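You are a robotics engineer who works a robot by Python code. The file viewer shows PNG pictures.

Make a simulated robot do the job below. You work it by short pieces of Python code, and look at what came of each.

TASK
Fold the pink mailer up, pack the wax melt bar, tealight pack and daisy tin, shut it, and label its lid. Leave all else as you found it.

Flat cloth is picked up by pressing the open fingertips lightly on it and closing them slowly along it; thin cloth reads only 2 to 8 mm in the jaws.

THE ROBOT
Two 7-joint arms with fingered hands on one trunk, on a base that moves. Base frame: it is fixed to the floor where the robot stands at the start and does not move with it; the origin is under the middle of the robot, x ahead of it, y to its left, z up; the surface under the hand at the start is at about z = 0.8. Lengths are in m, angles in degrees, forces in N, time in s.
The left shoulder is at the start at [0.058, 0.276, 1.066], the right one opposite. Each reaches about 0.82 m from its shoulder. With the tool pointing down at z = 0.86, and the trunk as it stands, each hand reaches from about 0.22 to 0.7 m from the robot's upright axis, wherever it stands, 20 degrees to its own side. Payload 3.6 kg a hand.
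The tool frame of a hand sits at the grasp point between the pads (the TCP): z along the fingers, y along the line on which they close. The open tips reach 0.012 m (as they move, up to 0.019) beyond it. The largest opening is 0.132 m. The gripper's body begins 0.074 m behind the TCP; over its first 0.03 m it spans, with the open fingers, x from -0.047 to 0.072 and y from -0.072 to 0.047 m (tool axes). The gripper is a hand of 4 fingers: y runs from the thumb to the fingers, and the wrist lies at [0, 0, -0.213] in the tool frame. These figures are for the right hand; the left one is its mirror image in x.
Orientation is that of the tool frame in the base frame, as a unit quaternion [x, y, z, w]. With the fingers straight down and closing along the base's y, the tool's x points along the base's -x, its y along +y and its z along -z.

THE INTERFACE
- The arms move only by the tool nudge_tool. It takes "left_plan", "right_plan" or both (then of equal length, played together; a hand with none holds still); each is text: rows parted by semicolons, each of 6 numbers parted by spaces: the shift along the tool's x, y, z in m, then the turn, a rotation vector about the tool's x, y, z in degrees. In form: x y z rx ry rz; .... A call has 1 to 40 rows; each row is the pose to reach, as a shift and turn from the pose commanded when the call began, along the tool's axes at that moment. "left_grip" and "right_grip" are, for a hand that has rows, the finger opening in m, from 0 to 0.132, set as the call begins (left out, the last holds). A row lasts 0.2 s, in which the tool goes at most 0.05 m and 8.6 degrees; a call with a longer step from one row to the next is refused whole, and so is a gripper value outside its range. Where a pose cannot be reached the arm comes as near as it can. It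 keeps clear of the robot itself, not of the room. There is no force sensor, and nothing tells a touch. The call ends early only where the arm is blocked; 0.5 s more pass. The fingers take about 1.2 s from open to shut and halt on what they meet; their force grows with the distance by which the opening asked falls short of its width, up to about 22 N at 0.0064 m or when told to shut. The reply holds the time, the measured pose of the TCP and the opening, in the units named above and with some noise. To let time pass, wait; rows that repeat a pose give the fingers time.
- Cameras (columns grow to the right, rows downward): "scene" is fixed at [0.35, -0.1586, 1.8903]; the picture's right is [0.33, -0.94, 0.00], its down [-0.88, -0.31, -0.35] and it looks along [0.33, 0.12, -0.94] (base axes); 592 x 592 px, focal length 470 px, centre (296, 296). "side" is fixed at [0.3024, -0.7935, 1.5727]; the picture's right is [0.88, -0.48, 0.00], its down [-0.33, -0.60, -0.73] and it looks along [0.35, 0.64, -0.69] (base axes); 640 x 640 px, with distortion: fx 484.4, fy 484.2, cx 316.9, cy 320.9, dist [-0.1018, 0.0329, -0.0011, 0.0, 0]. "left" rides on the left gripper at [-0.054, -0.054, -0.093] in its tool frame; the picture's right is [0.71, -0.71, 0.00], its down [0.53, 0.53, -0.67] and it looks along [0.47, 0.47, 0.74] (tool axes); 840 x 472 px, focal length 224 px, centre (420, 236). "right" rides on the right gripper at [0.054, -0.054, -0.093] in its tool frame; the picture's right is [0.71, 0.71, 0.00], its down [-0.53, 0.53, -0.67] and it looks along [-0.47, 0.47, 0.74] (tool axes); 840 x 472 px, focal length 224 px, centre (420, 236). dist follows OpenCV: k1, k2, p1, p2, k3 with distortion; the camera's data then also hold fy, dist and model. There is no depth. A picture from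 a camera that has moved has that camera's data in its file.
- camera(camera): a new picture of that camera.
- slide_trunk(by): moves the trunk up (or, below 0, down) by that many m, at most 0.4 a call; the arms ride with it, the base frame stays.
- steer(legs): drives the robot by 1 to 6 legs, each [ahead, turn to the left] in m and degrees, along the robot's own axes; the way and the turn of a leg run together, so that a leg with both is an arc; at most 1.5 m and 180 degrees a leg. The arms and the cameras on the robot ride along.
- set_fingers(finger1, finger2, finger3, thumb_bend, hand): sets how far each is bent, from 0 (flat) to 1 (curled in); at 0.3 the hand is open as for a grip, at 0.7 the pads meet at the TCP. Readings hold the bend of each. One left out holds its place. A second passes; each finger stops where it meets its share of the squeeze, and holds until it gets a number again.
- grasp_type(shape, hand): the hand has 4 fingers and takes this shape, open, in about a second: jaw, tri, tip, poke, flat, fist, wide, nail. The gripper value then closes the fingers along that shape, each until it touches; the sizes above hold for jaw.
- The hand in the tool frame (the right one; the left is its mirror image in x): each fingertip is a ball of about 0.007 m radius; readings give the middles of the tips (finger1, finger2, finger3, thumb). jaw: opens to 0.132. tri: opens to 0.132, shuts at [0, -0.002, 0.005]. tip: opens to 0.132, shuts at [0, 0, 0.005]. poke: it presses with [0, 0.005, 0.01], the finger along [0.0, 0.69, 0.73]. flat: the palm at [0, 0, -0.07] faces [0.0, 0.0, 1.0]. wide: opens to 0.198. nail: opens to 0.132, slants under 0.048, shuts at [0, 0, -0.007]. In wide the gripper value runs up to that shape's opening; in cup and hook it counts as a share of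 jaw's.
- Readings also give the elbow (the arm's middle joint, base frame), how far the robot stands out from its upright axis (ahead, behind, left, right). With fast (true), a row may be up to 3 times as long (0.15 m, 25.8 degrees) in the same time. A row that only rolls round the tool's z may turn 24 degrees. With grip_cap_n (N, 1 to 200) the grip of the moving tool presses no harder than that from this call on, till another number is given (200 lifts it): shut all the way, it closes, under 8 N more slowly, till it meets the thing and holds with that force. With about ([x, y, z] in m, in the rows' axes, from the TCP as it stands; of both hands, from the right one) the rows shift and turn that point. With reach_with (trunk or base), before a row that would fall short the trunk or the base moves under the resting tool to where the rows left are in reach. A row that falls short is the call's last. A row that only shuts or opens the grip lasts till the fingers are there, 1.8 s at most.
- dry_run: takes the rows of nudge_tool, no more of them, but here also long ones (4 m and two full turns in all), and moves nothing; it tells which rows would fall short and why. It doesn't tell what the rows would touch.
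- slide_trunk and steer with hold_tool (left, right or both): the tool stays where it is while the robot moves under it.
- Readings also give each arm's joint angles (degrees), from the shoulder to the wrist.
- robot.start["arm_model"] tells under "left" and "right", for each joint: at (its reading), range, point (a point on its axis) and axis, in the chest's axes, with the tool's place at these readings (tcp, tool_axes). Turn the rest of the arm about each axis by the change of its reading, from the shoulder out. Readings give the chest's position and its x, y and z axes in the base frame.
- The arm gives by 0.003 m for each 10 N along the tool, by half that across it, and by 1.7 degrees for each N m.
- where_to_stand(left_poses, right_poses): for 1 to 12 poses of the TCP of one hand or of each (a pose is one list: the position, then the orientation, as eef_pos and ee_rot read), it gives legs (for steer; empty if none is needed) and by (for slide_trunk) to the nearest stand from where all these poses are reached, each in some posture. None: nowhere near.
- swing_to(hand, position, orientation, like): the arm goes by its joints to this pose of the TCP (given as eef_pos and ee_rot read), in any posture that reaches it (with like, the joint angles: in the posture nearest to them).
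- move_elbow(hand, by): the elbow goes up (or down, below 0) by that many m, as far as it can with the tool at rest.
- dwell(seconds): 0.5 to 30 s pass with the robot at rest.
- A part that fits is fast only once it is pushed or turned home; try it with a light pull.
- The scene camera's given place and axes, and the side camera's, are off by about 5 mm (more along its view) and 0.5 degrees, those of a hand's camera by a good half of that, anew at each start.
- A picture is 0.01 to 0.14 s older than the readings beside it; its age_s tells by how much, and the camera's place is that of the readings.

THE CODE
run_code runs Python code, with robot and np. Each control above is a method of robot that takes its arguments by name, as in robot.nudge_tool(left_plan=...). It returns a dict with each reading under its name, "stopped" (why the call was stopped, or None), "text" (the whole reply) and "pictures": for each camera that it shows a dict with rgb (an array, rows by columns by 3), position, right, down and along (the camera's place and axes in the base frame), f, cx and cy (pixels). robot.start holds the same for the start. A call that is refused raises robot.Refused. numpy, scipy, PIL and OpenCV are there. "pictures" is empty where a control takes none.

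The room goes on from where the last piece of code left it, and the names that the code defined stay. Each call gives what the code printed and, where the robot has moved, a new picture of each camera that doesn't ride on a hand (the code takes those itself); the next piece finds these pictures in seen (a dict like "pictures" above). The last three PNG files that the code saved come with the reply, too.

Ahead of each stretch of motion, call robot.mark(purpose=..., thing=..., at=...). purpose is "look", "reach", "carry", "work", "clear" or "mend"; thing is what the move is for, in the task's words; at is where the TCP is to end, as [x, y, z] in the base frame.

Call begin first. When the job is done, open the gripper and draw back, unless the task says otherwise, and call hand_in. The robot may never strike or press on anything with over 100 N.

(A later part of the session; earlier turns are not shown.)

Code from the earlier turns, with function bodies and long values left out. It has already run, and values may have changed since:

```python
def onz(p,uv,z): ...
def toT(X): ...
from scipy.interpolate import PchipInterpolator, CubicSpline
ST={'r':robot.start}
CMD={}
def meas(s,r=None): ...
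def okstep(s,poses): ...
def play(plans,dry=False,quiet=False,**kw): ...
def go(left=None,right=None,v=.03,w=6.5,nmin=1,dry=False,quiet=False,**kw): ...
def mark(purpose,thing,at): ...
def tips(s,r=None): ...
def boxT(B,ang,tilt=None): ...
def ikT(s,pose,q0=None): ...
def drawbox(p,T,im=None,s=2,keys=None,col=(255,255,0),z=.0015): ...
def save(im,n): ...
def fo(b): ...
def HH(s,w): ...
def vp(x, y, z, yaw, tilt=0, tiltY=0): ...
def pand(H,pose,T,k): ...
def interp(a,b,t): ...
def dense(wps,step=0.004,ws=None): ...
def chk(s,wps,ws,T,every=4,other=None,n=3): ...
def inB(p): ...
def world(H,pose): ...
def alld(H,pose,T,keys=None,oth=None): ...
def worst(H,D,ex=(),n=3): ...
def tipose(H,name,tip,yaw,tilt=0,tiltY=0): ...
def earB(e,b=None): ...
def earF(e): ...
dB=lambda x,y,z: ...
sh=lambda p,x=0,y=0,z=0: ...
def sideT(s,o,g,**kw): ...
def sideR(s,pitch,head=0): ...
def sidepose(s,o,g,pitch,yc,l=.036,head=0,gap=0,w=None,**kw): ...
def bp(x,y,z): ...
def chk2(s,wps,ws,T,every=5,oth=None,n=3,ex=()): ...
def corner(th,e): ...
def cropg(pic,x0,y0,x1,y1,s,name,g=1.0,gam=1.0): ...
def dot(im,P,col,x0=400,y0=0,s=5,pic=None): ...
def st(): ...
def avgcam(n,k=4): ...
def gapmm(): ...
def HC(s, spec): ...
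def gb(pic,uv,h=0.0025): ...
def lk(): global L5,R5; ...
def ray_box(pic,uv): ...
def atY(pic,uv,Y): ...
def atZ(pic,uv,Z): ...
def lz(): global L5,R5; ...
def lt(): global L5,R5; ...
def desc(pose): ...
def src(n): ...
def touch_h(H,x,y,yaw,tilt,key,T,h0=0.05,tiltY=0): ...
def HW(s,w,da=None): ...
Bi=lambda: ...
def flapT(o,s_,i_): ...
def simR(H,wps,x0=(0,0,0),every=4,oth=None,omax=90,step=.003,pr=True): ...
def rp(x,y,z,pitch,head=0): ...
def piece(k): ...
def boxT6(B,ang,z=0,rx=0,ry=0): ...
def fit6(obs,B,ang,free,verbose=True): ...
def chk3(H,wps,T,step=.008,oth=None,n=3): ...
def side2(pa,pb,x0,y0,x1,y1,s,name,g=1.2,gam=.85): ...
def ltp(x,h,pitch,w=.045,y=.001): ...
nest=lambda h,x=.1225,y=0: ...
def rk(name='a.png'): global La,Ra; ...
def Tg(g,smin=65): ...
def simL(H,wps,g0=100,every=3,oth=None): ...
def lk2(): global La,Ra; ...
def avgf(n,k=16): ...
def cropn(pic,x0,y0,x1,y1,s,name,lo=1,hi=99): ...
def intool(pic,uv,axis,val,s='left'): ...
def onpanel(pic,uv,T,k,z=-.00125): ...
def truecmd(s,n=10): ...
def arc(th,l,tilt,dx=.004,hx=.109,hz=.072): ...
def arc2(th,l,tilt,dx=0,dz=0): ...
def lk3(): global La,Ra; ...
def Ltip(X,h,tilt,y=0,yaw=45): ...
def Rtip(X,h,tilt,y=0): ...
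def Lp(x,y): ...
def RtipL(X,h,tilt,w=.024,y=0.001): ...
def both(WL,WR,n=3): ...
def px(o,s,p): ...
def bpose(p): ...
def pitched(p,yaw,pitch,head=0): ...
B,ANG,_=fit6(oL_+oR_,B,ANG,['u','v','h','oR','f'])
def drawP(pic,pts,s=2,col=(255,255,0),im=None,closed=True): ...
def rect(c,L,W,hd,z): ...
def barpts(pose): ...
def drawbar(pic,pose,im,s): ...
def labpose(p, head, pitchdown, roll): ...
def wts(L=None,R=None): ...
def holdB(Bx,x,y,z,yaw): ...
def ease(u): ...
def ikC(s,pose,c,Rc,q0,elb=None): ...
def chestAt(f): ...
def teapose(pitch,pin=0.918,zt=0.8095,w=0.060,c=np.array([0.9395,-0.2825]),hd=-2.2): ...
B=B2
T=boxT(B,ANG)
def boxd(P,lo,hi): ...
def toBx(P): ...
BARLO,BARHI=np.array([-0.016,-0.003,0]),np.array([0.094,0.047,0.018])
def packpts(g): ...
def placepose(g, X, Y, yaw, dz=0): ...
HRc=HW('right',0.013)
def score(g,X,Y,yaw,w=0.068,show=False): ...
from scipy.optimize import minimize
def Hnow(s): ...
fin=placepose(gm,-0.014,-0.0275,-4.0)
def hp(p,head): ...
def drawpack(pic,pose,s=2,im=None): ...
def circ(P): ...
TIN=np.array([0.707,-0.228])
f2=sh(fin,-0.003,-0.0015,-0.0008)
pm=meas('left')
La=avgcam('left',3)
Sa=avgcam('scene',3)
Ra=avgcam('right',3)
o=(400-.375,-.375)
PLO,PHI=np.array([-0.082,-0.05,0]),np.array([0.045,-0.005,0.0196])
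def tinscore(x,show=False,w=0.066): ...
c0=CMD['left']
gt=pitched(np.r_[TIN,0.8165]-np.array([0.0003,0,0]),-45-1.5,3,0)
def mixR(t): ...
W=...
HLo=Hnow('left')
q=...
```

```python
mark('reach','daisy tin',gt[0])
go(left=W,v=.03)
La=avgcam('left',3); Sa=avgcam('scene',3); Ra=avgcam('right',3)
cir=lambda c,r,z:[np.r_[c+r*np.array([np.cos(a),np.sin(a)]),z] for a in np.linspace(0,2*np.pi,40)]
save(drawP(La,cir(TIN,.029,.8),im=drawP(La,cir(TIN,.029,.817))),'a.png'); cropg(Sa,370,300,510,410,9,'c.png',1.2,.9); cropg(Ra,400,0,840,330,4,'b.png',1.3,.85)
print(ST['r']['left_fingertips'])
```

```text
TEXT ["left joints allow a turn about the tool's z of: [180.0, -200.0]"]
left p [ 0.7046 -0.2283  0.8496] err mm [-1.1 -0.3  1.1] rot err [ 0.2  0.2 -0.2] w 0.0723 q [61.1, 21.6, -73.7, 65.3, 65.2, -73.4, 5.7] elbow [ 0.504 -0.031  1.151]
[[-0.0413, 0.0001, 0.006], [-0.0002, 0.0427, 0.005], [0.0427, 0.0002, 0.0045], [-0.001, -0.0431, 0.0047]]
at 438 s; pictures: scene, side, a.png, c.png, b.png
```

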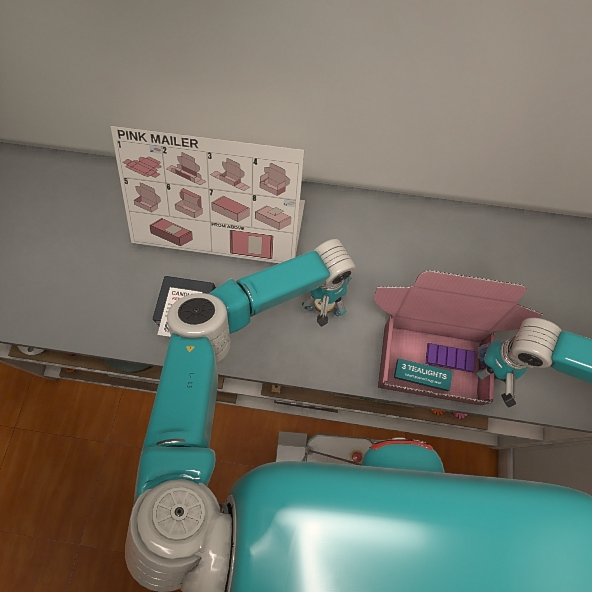

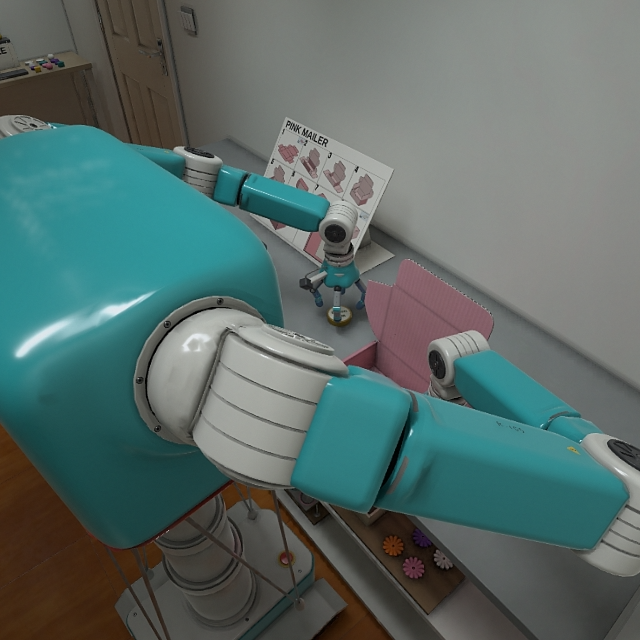

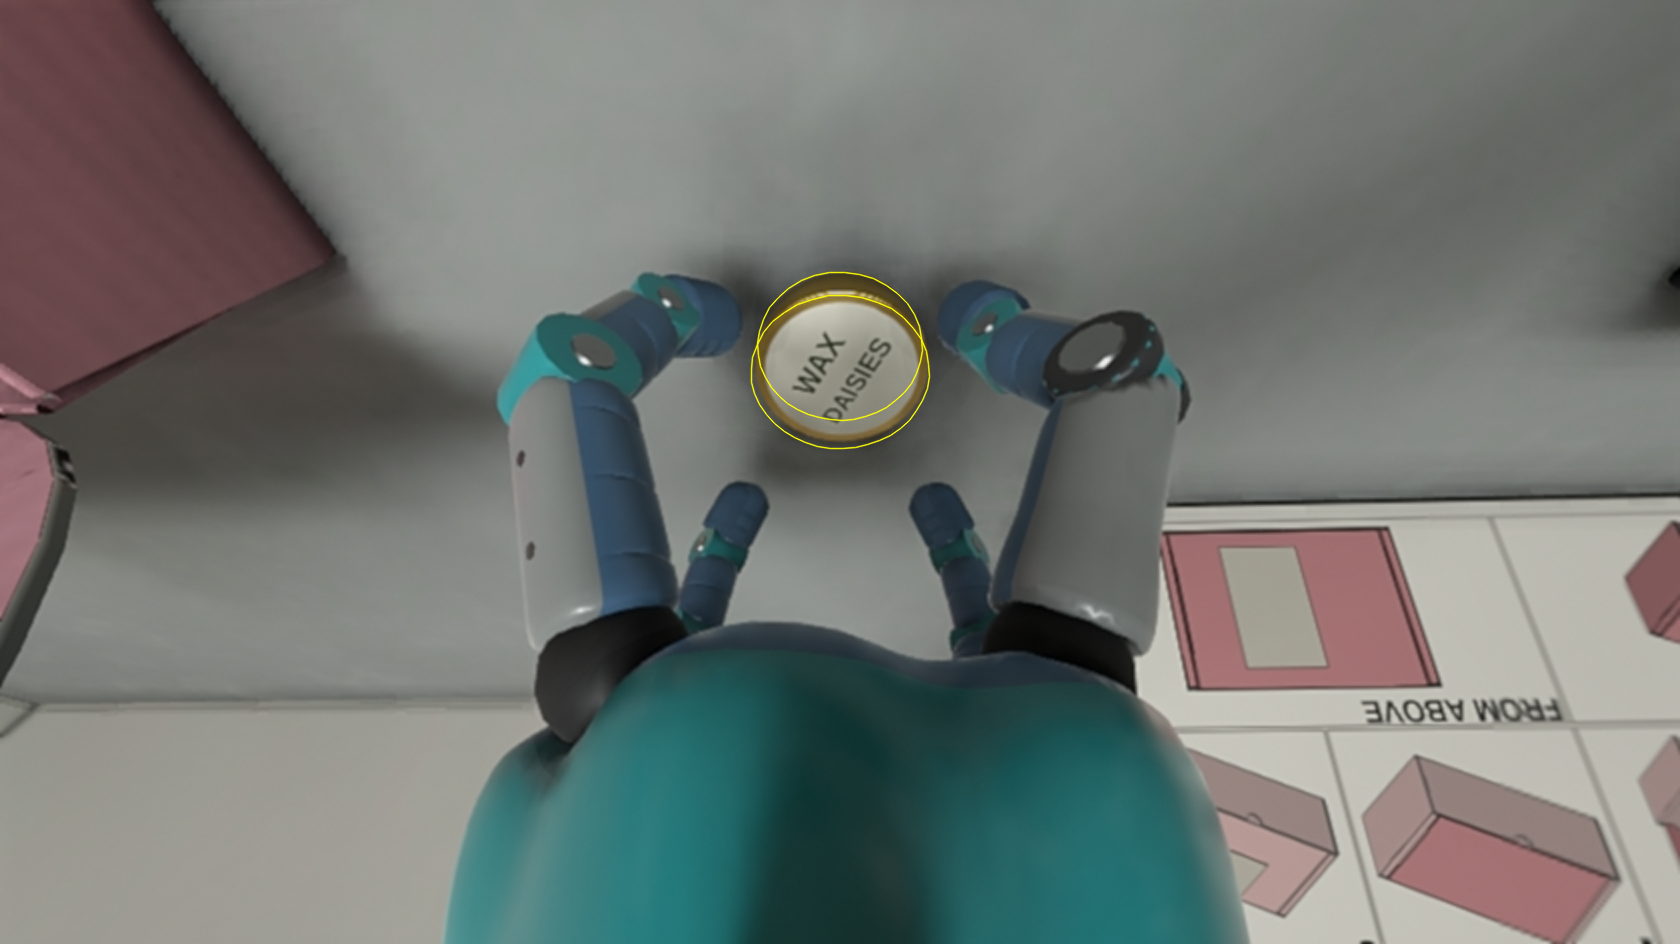

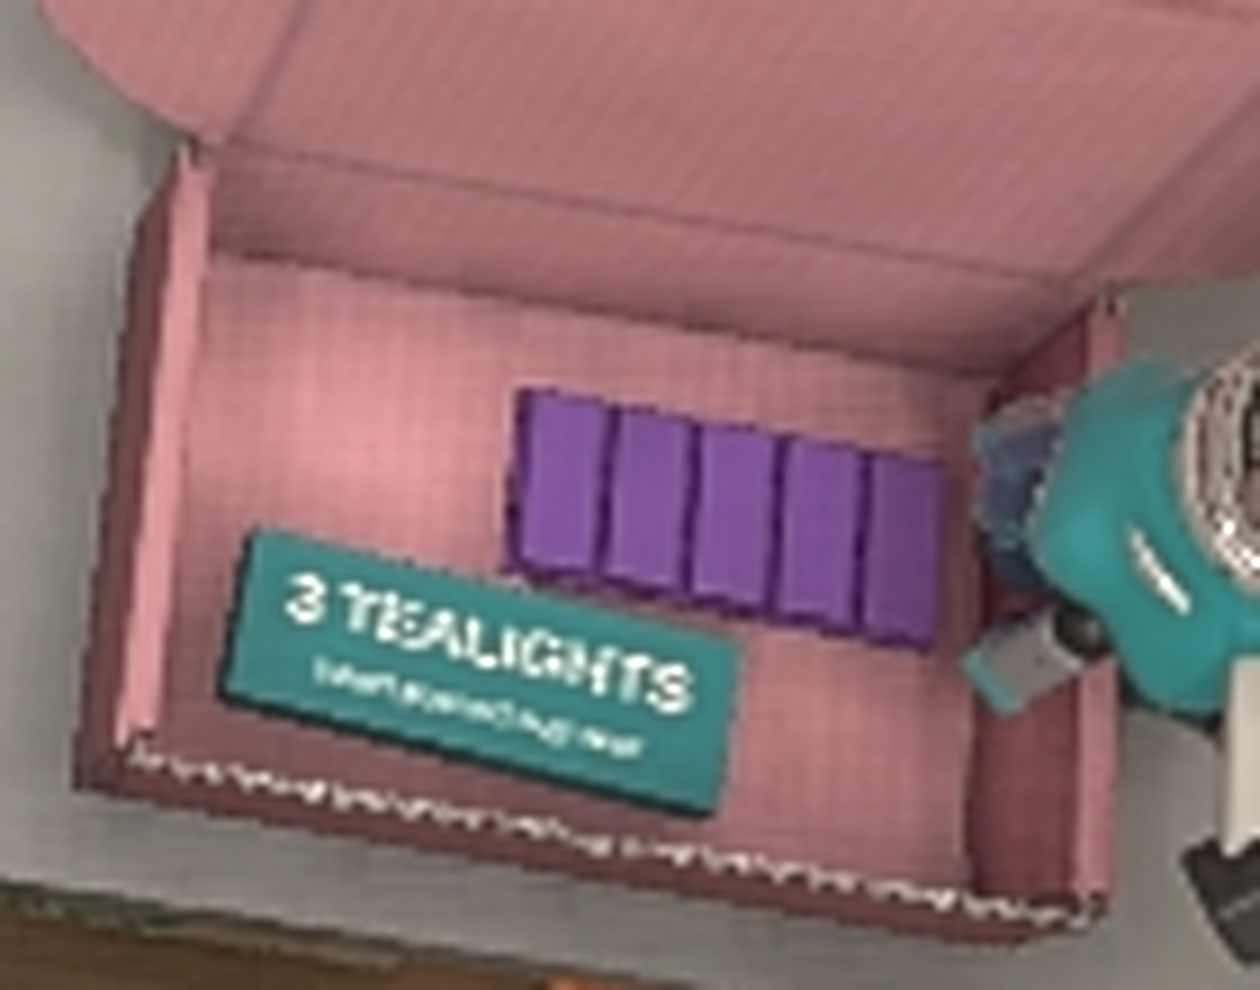

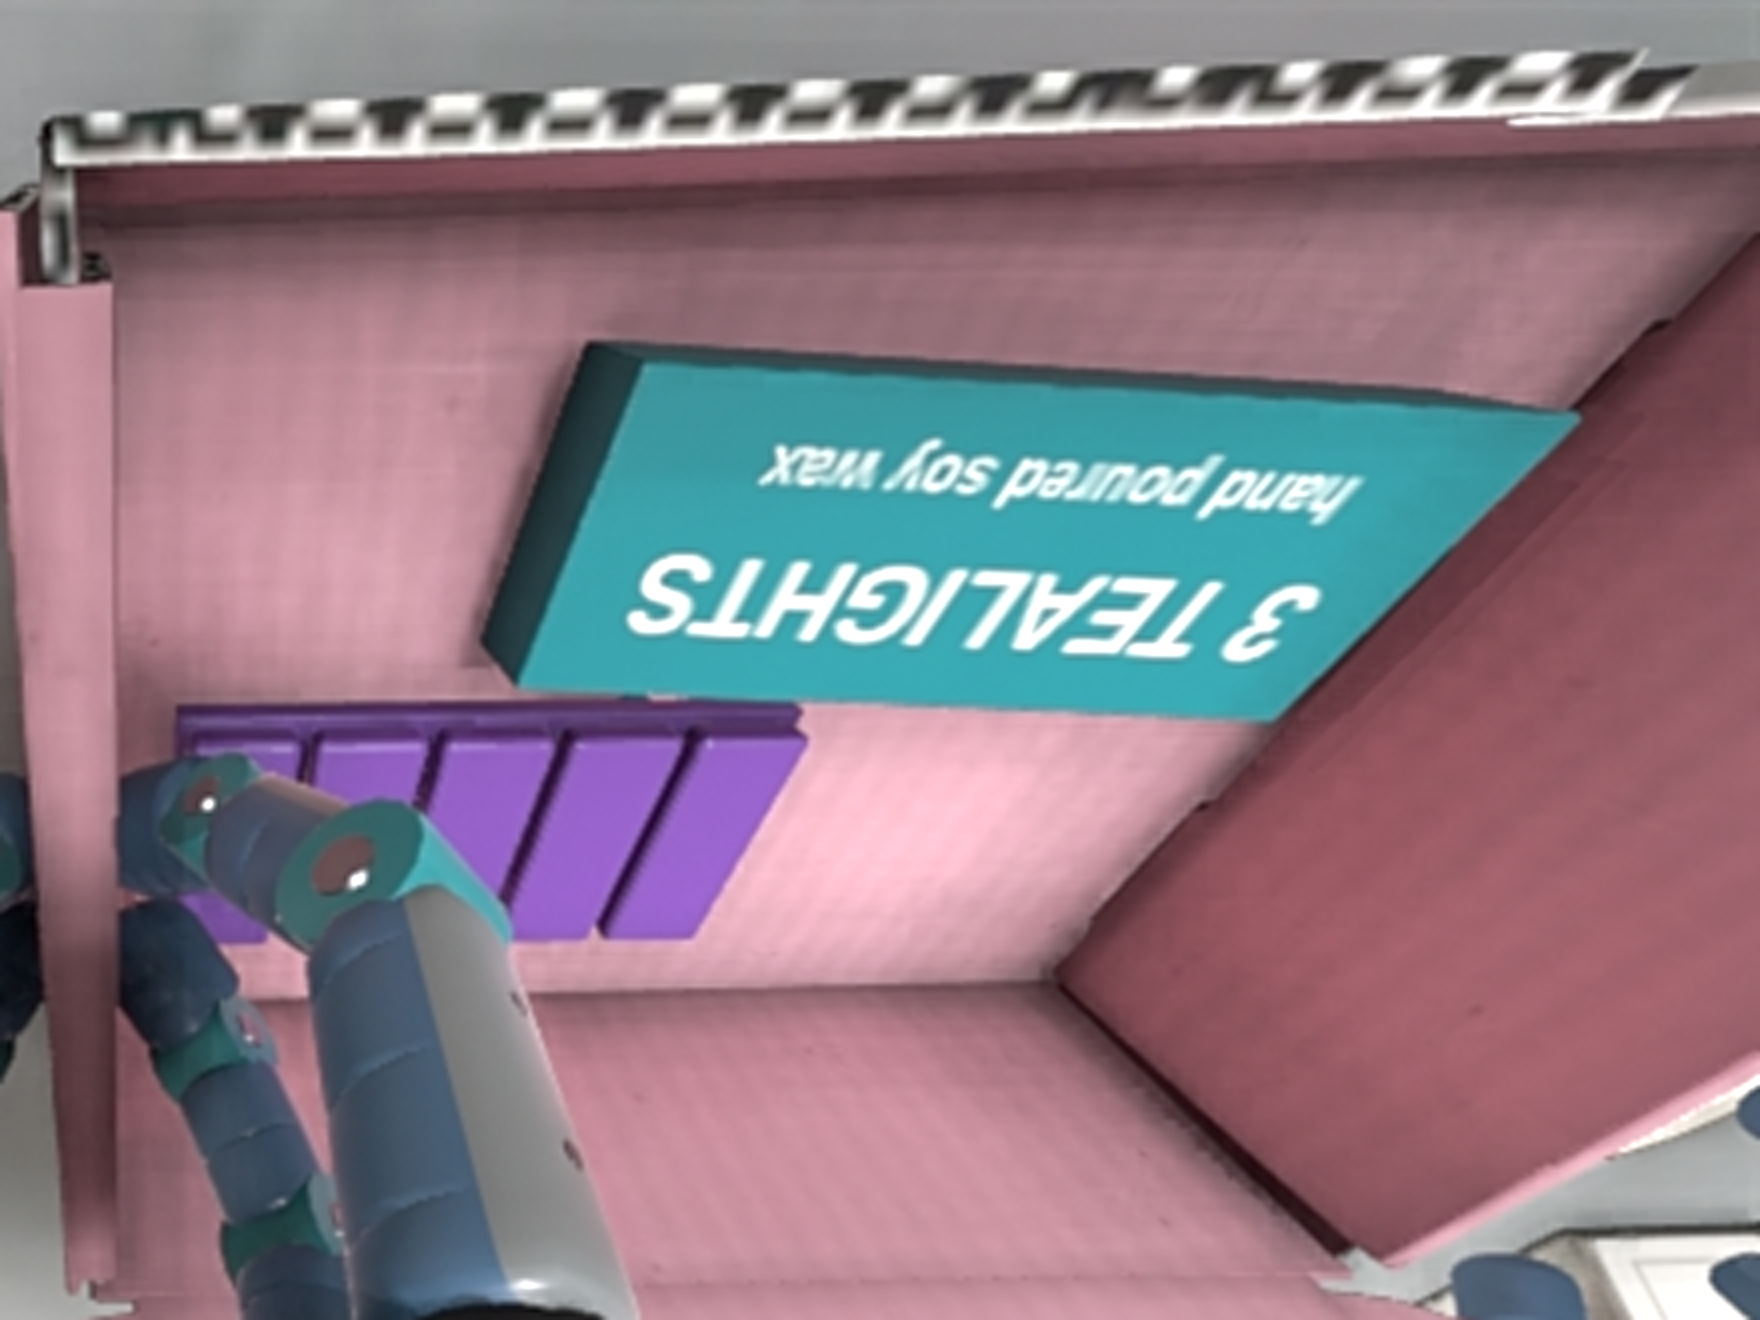

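```python
LaCard=avgcam('left',6)
gt=(gt[0]+np.array([0.000,0.0003,-0.0007]),gt[1])
go(left=[gt],v=.014,nmin=3)
r=play({'left':[gt]},left_grip=0.044)
print(tips('left').round(4))
La=avgcam('left',2); save(La['rgb'],'a.png')
```

```text
TEXT ["left joints allow a turn about the tool's z of: [180.0, -200.0]"]
left p [ 0.7063 -0.2279  0.8181] err mm [-0.4 -0.2  2.3] rot err [ 0.1  0.2 -0.1] w 0.0723 q [59.1, 18.3, -74.3, 58.5, 64.1, -69.8, 2.6] elbow [ 0.496 -0.045  1.135]
TEXT ["left joints allow a turn about the tool's z of: [180.0, -200.0]"]
left p [ 0.7061 -0.2279  0.818 ] err mm [-0.6 -0.2  2.2] rot err [ 0.1  0.2 -0.1] w 0.0525 q [59.0, 18.3, -74.4, 58.6, 64.0, -69.8, 2.7] elbow [ 0.497 -0.042  1.136]
[[ 0.6842 -0.249   0.8124]
 [ 0.7284 -0.2514  0.8151]
 [ 0.7288 -0.2057  0.815 ]
 [ 0.6847 -0.2049  0.8134]]
at 440 s; pictures: scene, side, a.png
```

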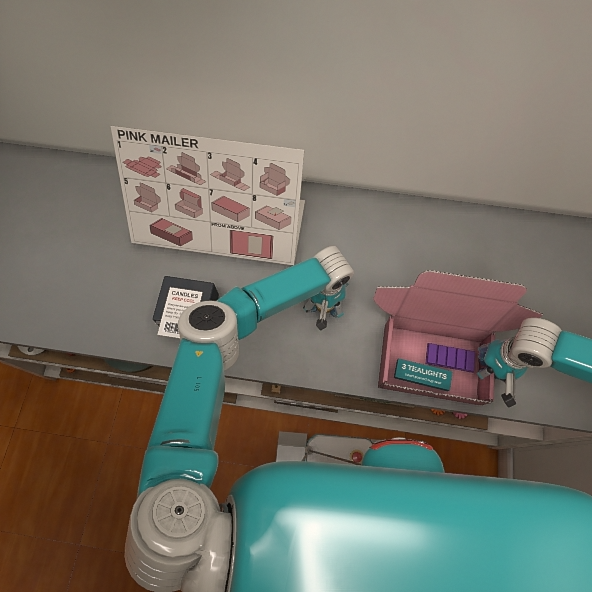

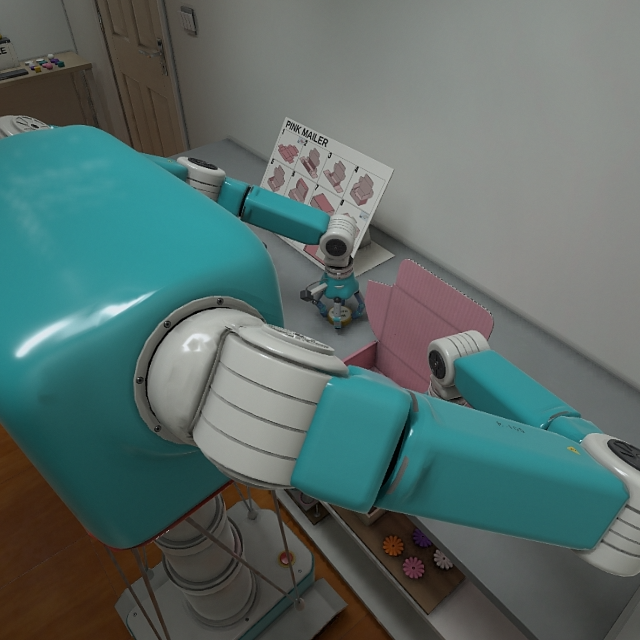

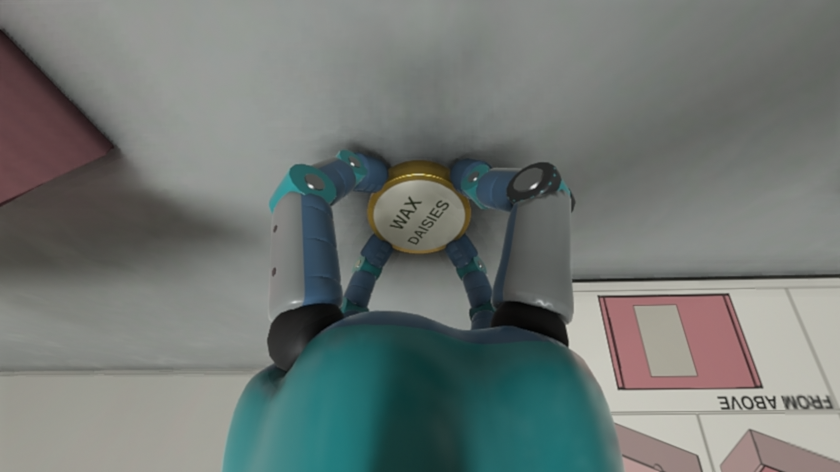

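```python
HLt=Hnow('left'); gtm=meas('left')
TP=(np.array(cir(np.array([0.7065,-0.228]),.0285,.8)[::3]+cir(np.array([0.7065,-0.228]),.0285,.817)[::3])-gtm[0])@gtm[1]
HT=(np.r_[HLt[0],['tin']*len(TP)],np.r_[HLt[1],TP],np.r_[HLt[2],np.zeros(len(TP))])
ft_=vp(-0.054,0.030,0.0028+0.0185+0.001,45,0,-5)
Rm=lambda t: interp(gt,ft_,t)[1]
W=[(gt[0]+np.array([-0.006,0,0.04]),gt[1]),(np.array([0.655,-0.245,0.905]),Rm(.3)),(np.array([0.605,-0.31,0.925]),Rm(.6)),(bp(-0.10,0.006,0.122),Rm(.9)),(bp(-0.056,0.018,0.098),ft_[1]),(bp(-0.054,0.024,0.062),ft_[1])]
q=ST['r']['left_joint angles']
for t,p,w in dense([CMD['left']]+W+[ft_],.025):
    q,e,el=ikT('left',p,q); print('%.2f'%t,p[0].round(3),worst(HT,alld(HT,p,T,oth=(HRc,CMD['right'])),n=2),np.round(q),round(e,1))
go(left=W+[ft_],dry=True)
```

```text
0.50 [ 0.704 -0.228  0.836] [(18, 'tin', 'table'), (54, 'palm', 'wL')] [ 60.  21. -74.  63.  64. -72.   5.] 0.0
1.00 [ 0.701 -0.228  0.856] [(38, 'tin', 'table'), (54, 'palm', 'wL')] [ 61.  23. -73.  68.  65. -74.   7.] 0.0
1.33 [ 0.685 -0.233  0.872] [(49, 'palm', 'wL'), (54, 'tin', 'table')] [ 61.  25. -73.  75.  64. -77.  12.] 0.0
1.67 [ 0.67  -0.239  0.889] [(47, 'f2p', 'wL'), (70, 'tin', 'table')] [ 61.  27. -73.  82.  64. -79.  16.] 0.0
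2.00 [ 0.655 -0.245  0.905] [(37, 'f2p', 'wL'), (87, 'tin', 'table')] [ 62.  28. -72.  87.  64. -81.  20.] 0.0
2.25 [ 0.643 -0.261  0.91 ] [(22, 'f2p', 'wL'), (83, 'f2p', 'lid')] [ 62.  27. -73.  90.  63. -83.  23.] 0.0
2.50 [ 0.63  -0.277  0.915] [(17, 'f2p', 'wL'), (69, 'f2p', 'lid')] [ 62.  25. -73.  92.  63. -84.  26.] 0.0
2.75 [ 0.617 -0.294  0.92 ] [(26, 'f2p', 'wL'), (59, 'f2p', 'lid')] [ 63.  24. -73.  93.  62. -86.  29.] 0.0
3.00 [ 0.605 -0.31   0.925] [(39, 'f2p', 'wL'), (53, 'tin', 'oL')] [ 63.  22. -73.  95.  62. -87.  33.] 0.0
3.25 [ 0.604 -0.331  0.924] [(38, 'tin', 'oL'), (38, 'tin', 'sL')] [ 64.  18. -74.  92.  61. -87.  33.] 0.0
3.50 [ 0.604 -0.353  0.924] [(31, 'tin', 'oL'), (31, 'tin', 'sL')] [ 65.  14. -74.  88.  61. -87.  34.] 0.0
3.75 [ 0.603 -0.374  0.923] [(30, 'tin', 'iL'), (30, 'tin', 'oL')] [ 66.  11. -74.  85.  61. -87.  34.] 0.0
4.00 [ 0.602 -0.396  0.922] [(29, 'tin', 'iL'), (29, 'tin', 'oL')] [ 67.   7. -74.  81.  60. -87.  34.] 0.0
4.33 [ 0.606 -0.41   0.914] [(21, 'tin', 'iL'), (21, 'tin', 'oL')] [ 67.   4. -75.  76.  60. -85.  33.] 0.0
4.67 [ 0.609 -0.425  0.906] [(16, 'tin', 'iL'), (16, 'tin', 'sL')] [ 68.   0. -75.  71.  60. -84.  32.] 0.0
5.00 [ 0.613 -0.44   0.898] [(23, 'tin', 'iL'), (23, 'tin', 'sL')] [ 68.  -3. -75.  65.  59. -82.  30.] 0.0
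5.50 [ 0.616 -0.441  0.88 ] [(18, 'thm', 'iL'), (18, 'thm', 'sL')] [ 67.  -5. -76.  61.  59. -80.  28.] 0.0
6.00 [ 0.619 -0.442  0.862] [(12, 'thm', 'iL'), (12, 'thm', 'sL')] [ 66.  -6. -77.  56.  58. -77.  26.] 0.0
6.50 [ 0.622 -0.442  0.842] [(5, 'thp', 'iL'), (5, 'thp', 'sL')] [ 65.  -8. -78.  51.  58. -74.  24.] 0.0
7.00 [ 0.625 -0.442  0.822] [(0, 'tin', 'base'), (3, 'tin', 'table')] [ 63. -11. -79.  45.  58. -71.  21.] 0.0
dry: left hand would fall short: row 14 (row 14: the arm would meet the robot's body; short by 0.02 m and 0.0 degrees; the last pose is in reach with the trunk moved by -0.05 m; with reach_with the robot looks for a place from which the rows are in reach)
left fingertips at the last pose, as now bent (base frame): [[0.677, -0.347, 0.818], [0.721, -0.341, 0.822], [0.714, -0.296, 0.822], [0.67, -0.303, 0.818]]
at 440 s; pictures: scene, side
```

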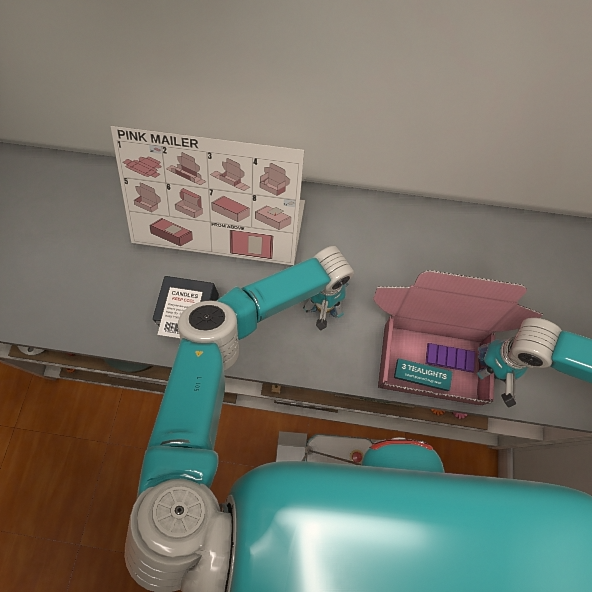

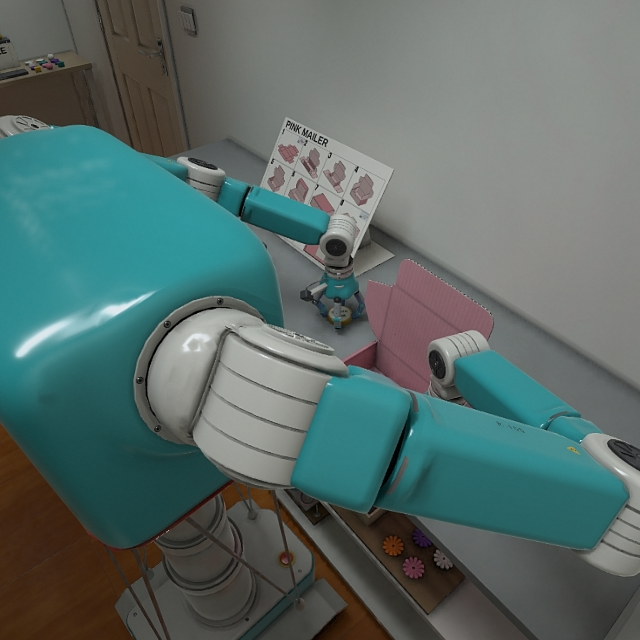

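```python
Bcur=B.copy(); Bm=np.array([0.592,-0.29,0.0])
# right hand's pose relative to the box as it is now
Mb=boxT(Bcur,{})['base']; relp=(np.linalg.inv(Mb)@np.r_[CMD['right'][0],1])[:3]; relR=Mb[:3,:3].T@CMD['right'][1]
def ride(b,dz=0):
    M=boxT(b,{})['base']; return ((M@np.r_[relp,1])[:3]+np.array([0,0,dz]),M[:3,:3]@relR)
B=Bm.copy(); ft_=vp(-0.054,0.030,0.0028+0.0185+0.001,45,0,-5); hovT=(bp(-0.056,0.016,0.118),ft_[1]); B=Bcur.copy()
N=15; plL=[];plR=[];Bs=[]
fp=PchipInterpolator([0,.14,.3,.5,.75,1],np.array([gt[0],gt[0]+np.array([-0.006,0,0.035]),[0.66,-0.225,0.90],[0.605,-0.225,0.922],[0.598,-0.23,0.923],hovT[0]]))
for i in range(1,N+1):
    u=i/N; t=np.clip((u-.25)/.75,0,1); t=.3*t+.7*t*t*(3-2*t)
    b=Bcur+(Bm-Bcur)*t; Bs.append(b); plR.append(ride(b,0.0015 if 0<t<.9 else 0))
    plL.append((fp(u),interp(gt,ft_,u)[1]))
print(okstep('left',plL),okstep('right',plR))
for l,r_,b in zip(plL,plR,Bs): print(l[0].round(3),b.round(3),worst(HT,alld(HT,l,boxT(b,ANG),oth=(HRc,r_)),n=2))
play({'left':plL+[ (ft_[0]+np.array([0,0,z]),ft_[1]) for z in (.07,.035,0)],'right':plR+[plR[-1]]*3},dry=True)
```

```text
True True
[ 0.705 -0.228  0.832] [ 0.593 -0.495 -1.691] [(13, 'tin', 'table'), (55, 'palm', 'wL')]
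[ 0.701 -0.228  0.849] [ 0.593 -0.495 -1.691] [(31, 'tin', 'table'), (54, 'palm', 'wL')]
[ 0.69  -0.227  0.87 ] [ 0.593 -0.495 -1.691] [(52, 'tin', 'table'), (55, 'palm', 'wL')]
[ 0.67  -0.225  0.893] [ 0.593 -0.494 -1.678] [(58, 'f2p', 'wL'), (74, 'tin', 'table')]
[ 0.65  -0.225  0.905] [ 0.593 -0.484 -1.594] [(45, 'f2p', 'wL'), (87, 'tin', 'table')]
[ 0.627 -0.225  0.915] [ 0.593 -0.468 -1.467] [(36, 'f2p', 'wL'), (94, 'f2p', 'lid')]
[ 0.609 -0.225  0.921] [ 0.593 -0.449 -1.305] [(37, 'f2p', 'wL'), (82, 'f2p', 'lid')]
[ 0.603 -0.225  0.922] [ 0.593 -0.426 -1.12 ] [(38, 'f2p', 'wL'), (64, 'tin', 'oL')]
[ 0.601 -0.226  0.923] [ 0.593 -0.402 -0.922] [(39, 'f2p', 'wL'), (44, 'tin', 'oL')]
[ 0.599 -0.228  0.923] [ 0.593 -0.377 -0.719] [(31, 'tin', 'oL'), (31, 'tin', 'sL')]
[ 0.598 -0.23   0.923] [ 0.592 -0.354 -0.523] [(30, 'tin', 'iL'), (30, 'tin', 'oL')]
[ 0.598 -0.231  0.923] [ 0.592 -0.332 -0.343] [(30, 'tin', 'iL'), (30, 'tin', 'oL')]
[ 0.6   -0.232  0.922] [ 0.592 -0.313 -0.189] [(29, 'tin', 'iL'), (29, 'tin', 'sL')]
[ 0.604 -0.233  0.92 ] [ 0.592 -0.299 -0.071] [(31, 'tin', 'iL'), (31, 'tin', 'sL')]
[ 0.608 -0.234  0.918] [ 0.592 -0.29   0.   ] [(29, 'f2p', 'lid'), (30, 'f3p', 'wL')]
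dry: every row is in reach
left fingertips at the last pose, as now bent (base frame): [[0.637, -0.145, 0.818], [0.681, -0.137, 0.822], [0.673, -0.093, 0.822], [0.629, -0.102, 0.818]]
right fingertips at the last pose, as now bent (base frame): [[0.645, -0.279, 0.854], [0.662, -0.276, 0.855], [0.664, -0.293, 0.854], [0.648, -0.296, 0.855]]
at 440 s; pictures: scene, side
```

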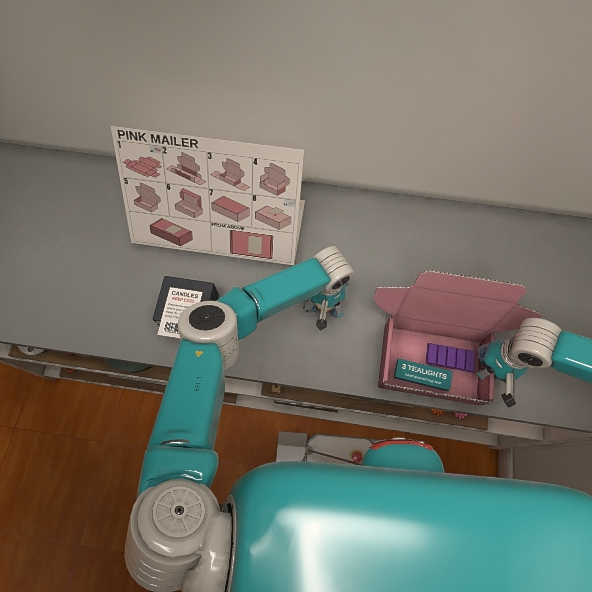

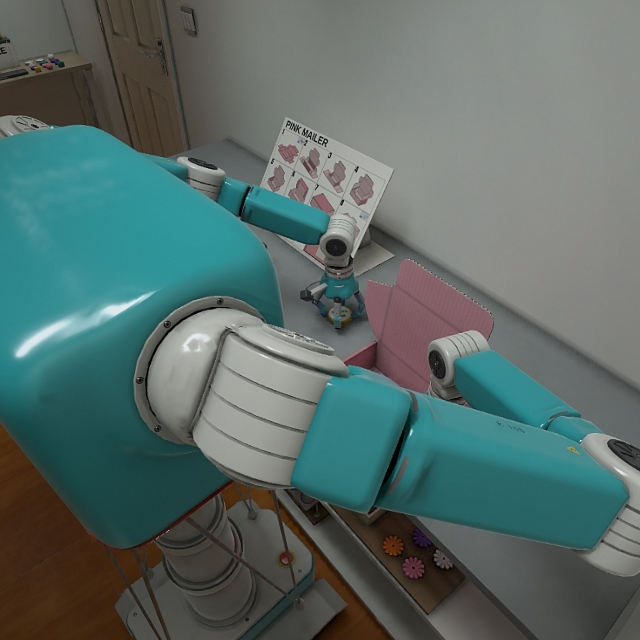

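```python
mark('carry','daisy tin',ft_[0])
play({'left':plL,'right':plR})
B=Bm.copy(); T=boxT(B,ANG)
La=avgcam('left',3); Ra=avgcam('right',3); Sa=avgcam('scene',3)
save(drawbox(La,T),'a.png'); save(drawbox(Ra,T),'b.png'); save(drawbox(Sa,T,s=6)[1500:2600,1500:2900],'c.png')
```

```text
TEXT ["left joints allow a turn about the tool's z of: [210.0, -170.0]", "right joints allow a turn about the tool's z of: [170.0, -220.0]"]
left p [ 0.6074 -0.2336  0.9197] err mm [-0.6  0.4  1.7] rot err [ 0.2  0.2 -0. ] w 0.0525 q [60.6, 34.3, -74.1, 102.9, 62.0, -83.6, 30.7] elbow [0.49  0.035 1.171]
right p [ 0.5926 -0.4008  0.8577] err mm [ 1.4  0.2 -2.3] rot err [ 0.2  0.  -0. ] w 0.0143 q [56.9, 22.9, -77.3, 91.3, 59.8, -81.2, 39.8] elbow [ 0.535 -0.676  1.13 ]
at 444 s; pictures: scene, side, a.png, b.png, c.png
```

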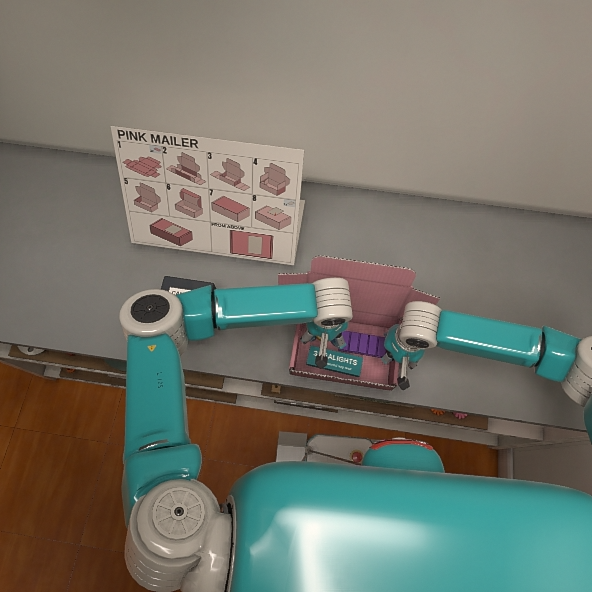

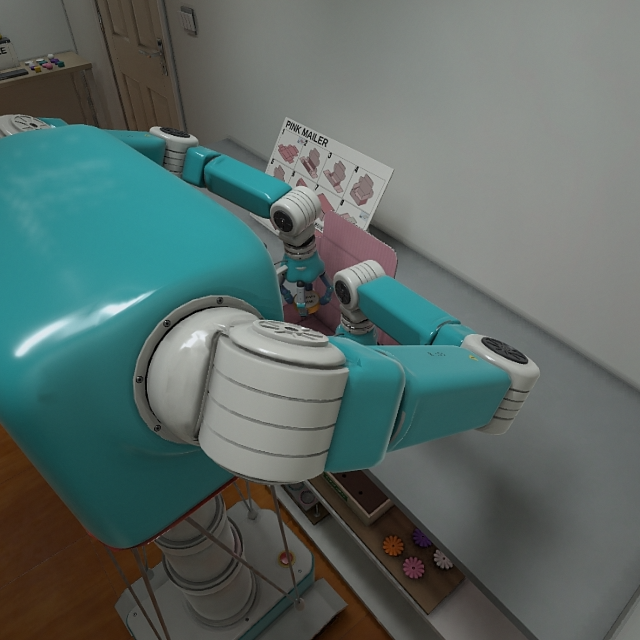

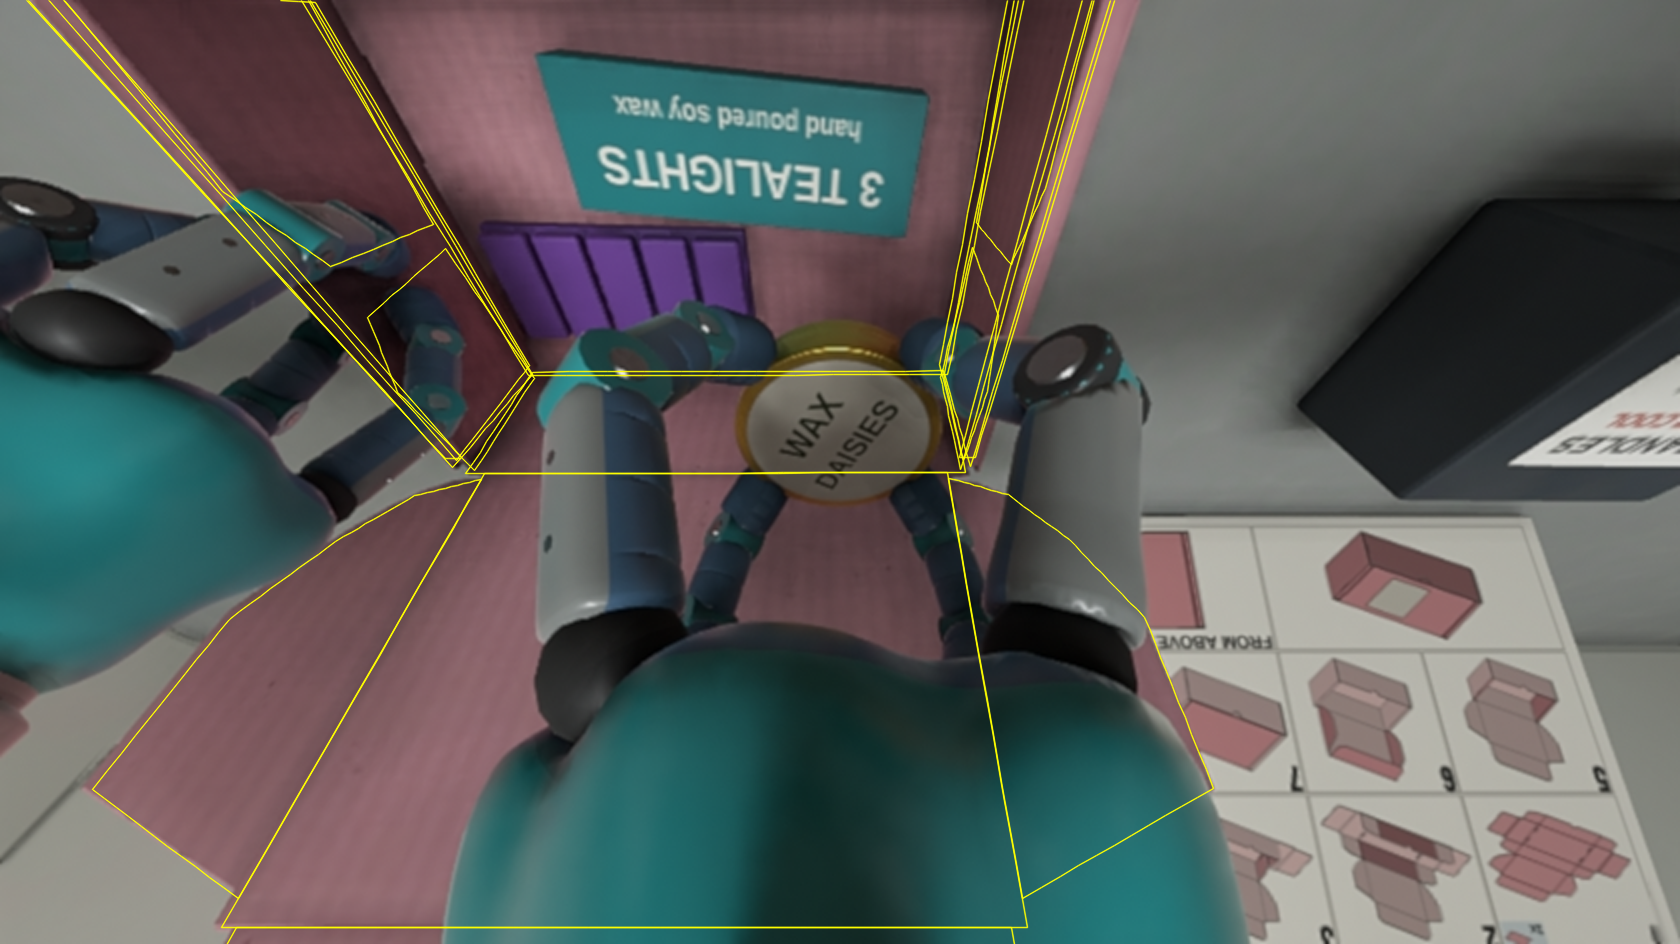

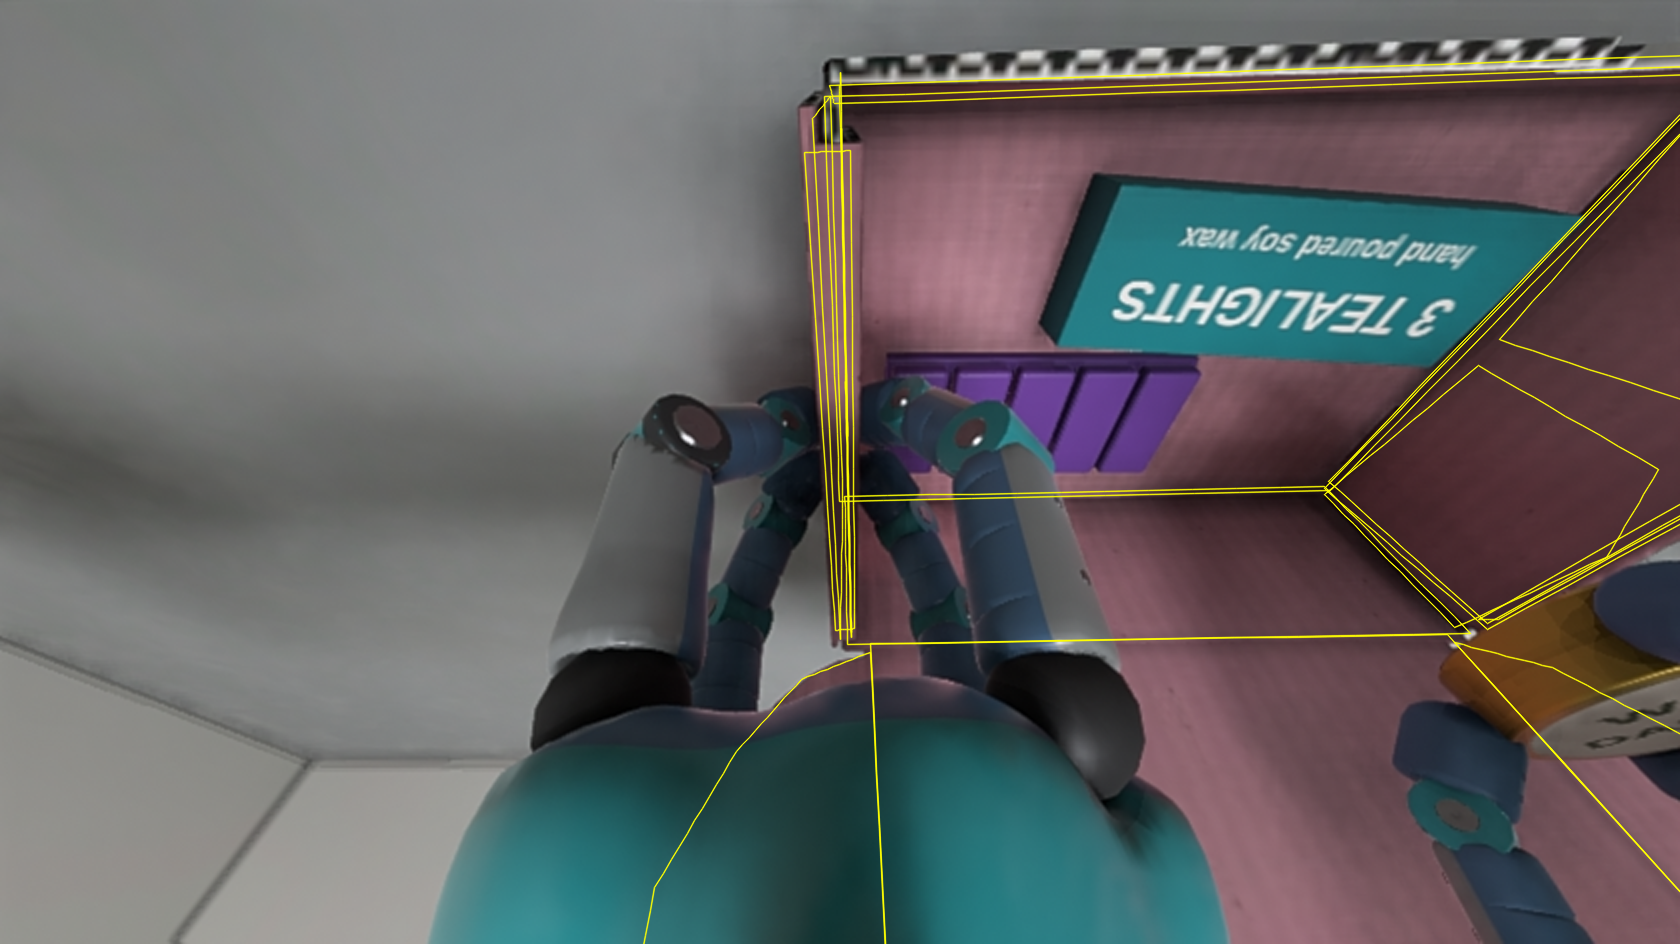

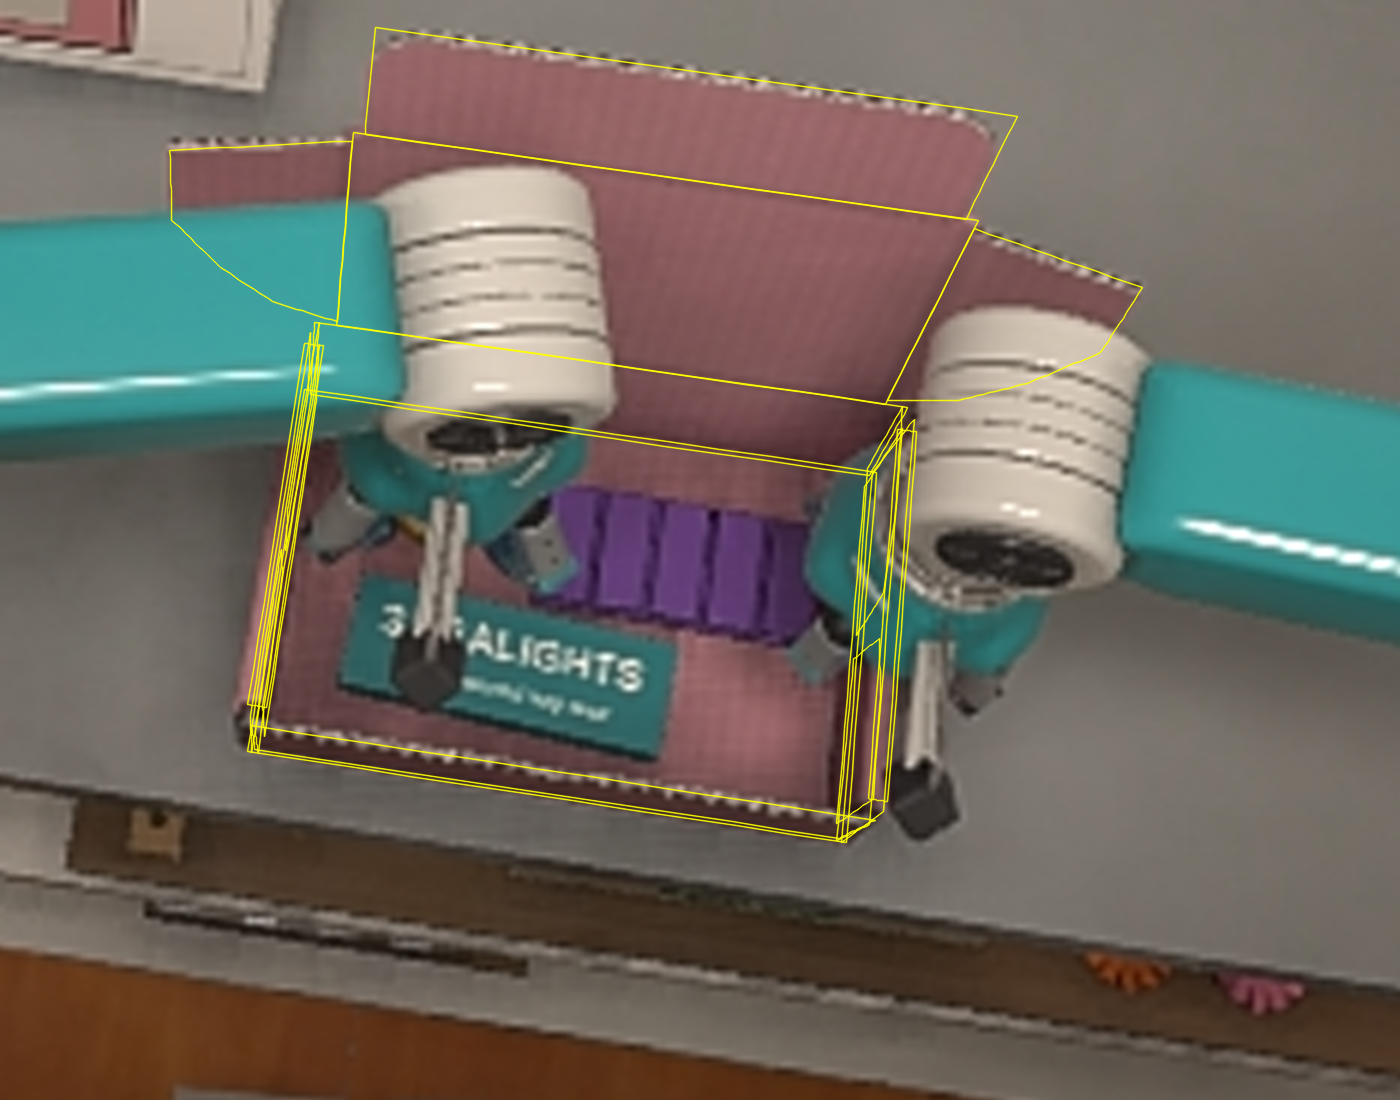

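```python
print([inB(toT(onz(La,((x-.5)/2,(y-.5)/2),0.8196))).round(4) for x,y in ((905,236),(582,208),(928,95),(538,55))])
print([inB(toT(onz(La,((x-.5)/2,(y-.5)/2),0.807))).round(4) for x,y in ((746,232),(754,310))])
ft_=vp(-0.056,0.0315,0.0028+0.018+0.0005,45,0,-5)
cmd=(ft_[0]+np.array([0.0005,-0.0003,-0.0017]),ft_[1])
print(worst(HT,alld(HT,ft_,T),n=5))
go(left=[sh(cmd,0.002,-0.008,0.06),sh(cmd,0,-0.001,0.024),cmd],v=.02,nmin=7)
print(inB(meas('left')[0]).round(4))
La=avgcam('left',3); Ra=avgcam('right',3)
cropg(La,200,0,640,330,3.6,'a.png',1.5,.8); cropg(Ra,500,60,840,330,4.5,'b.png',1.5,.8)
```

```text
[array([-0.0822, -0.0027,  0.0196]), array([ 0.042 , -0.0131,  0.0196]), array([-0.0853, -0.046 ,  0.0196]), array([ 0.0377, -0.0559,  0.0196])]
[array([-0.0168, -0.0002,  0.007 ]), array([-0.0152,  0.0345,  0.007 ])]
[(-1, 'tin', 'base'), (2, 'f2p', 'b'), (2, 'tin', 'table'), (3, 'thp', 'iL'), (6, 'f2p', 'lid')]
TEXT ["left joints allow a turn about the tool's z of: [210.0, -190.0]"]
left p [ 0.6226 -0.234   0.8228] err mm [-1.4  0.3  3.2] rot err [ 0.2  0.2 -0. ] w 0.0522 q [54.1, 27.5, -78.6, 86.4, 55.2, -73.1, 23.7] elbow [0.477 0.01  1.123]
[-0.056   0.0306  0.0228]
at 446 s; pictures: scene, side, a.png, b.png
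```

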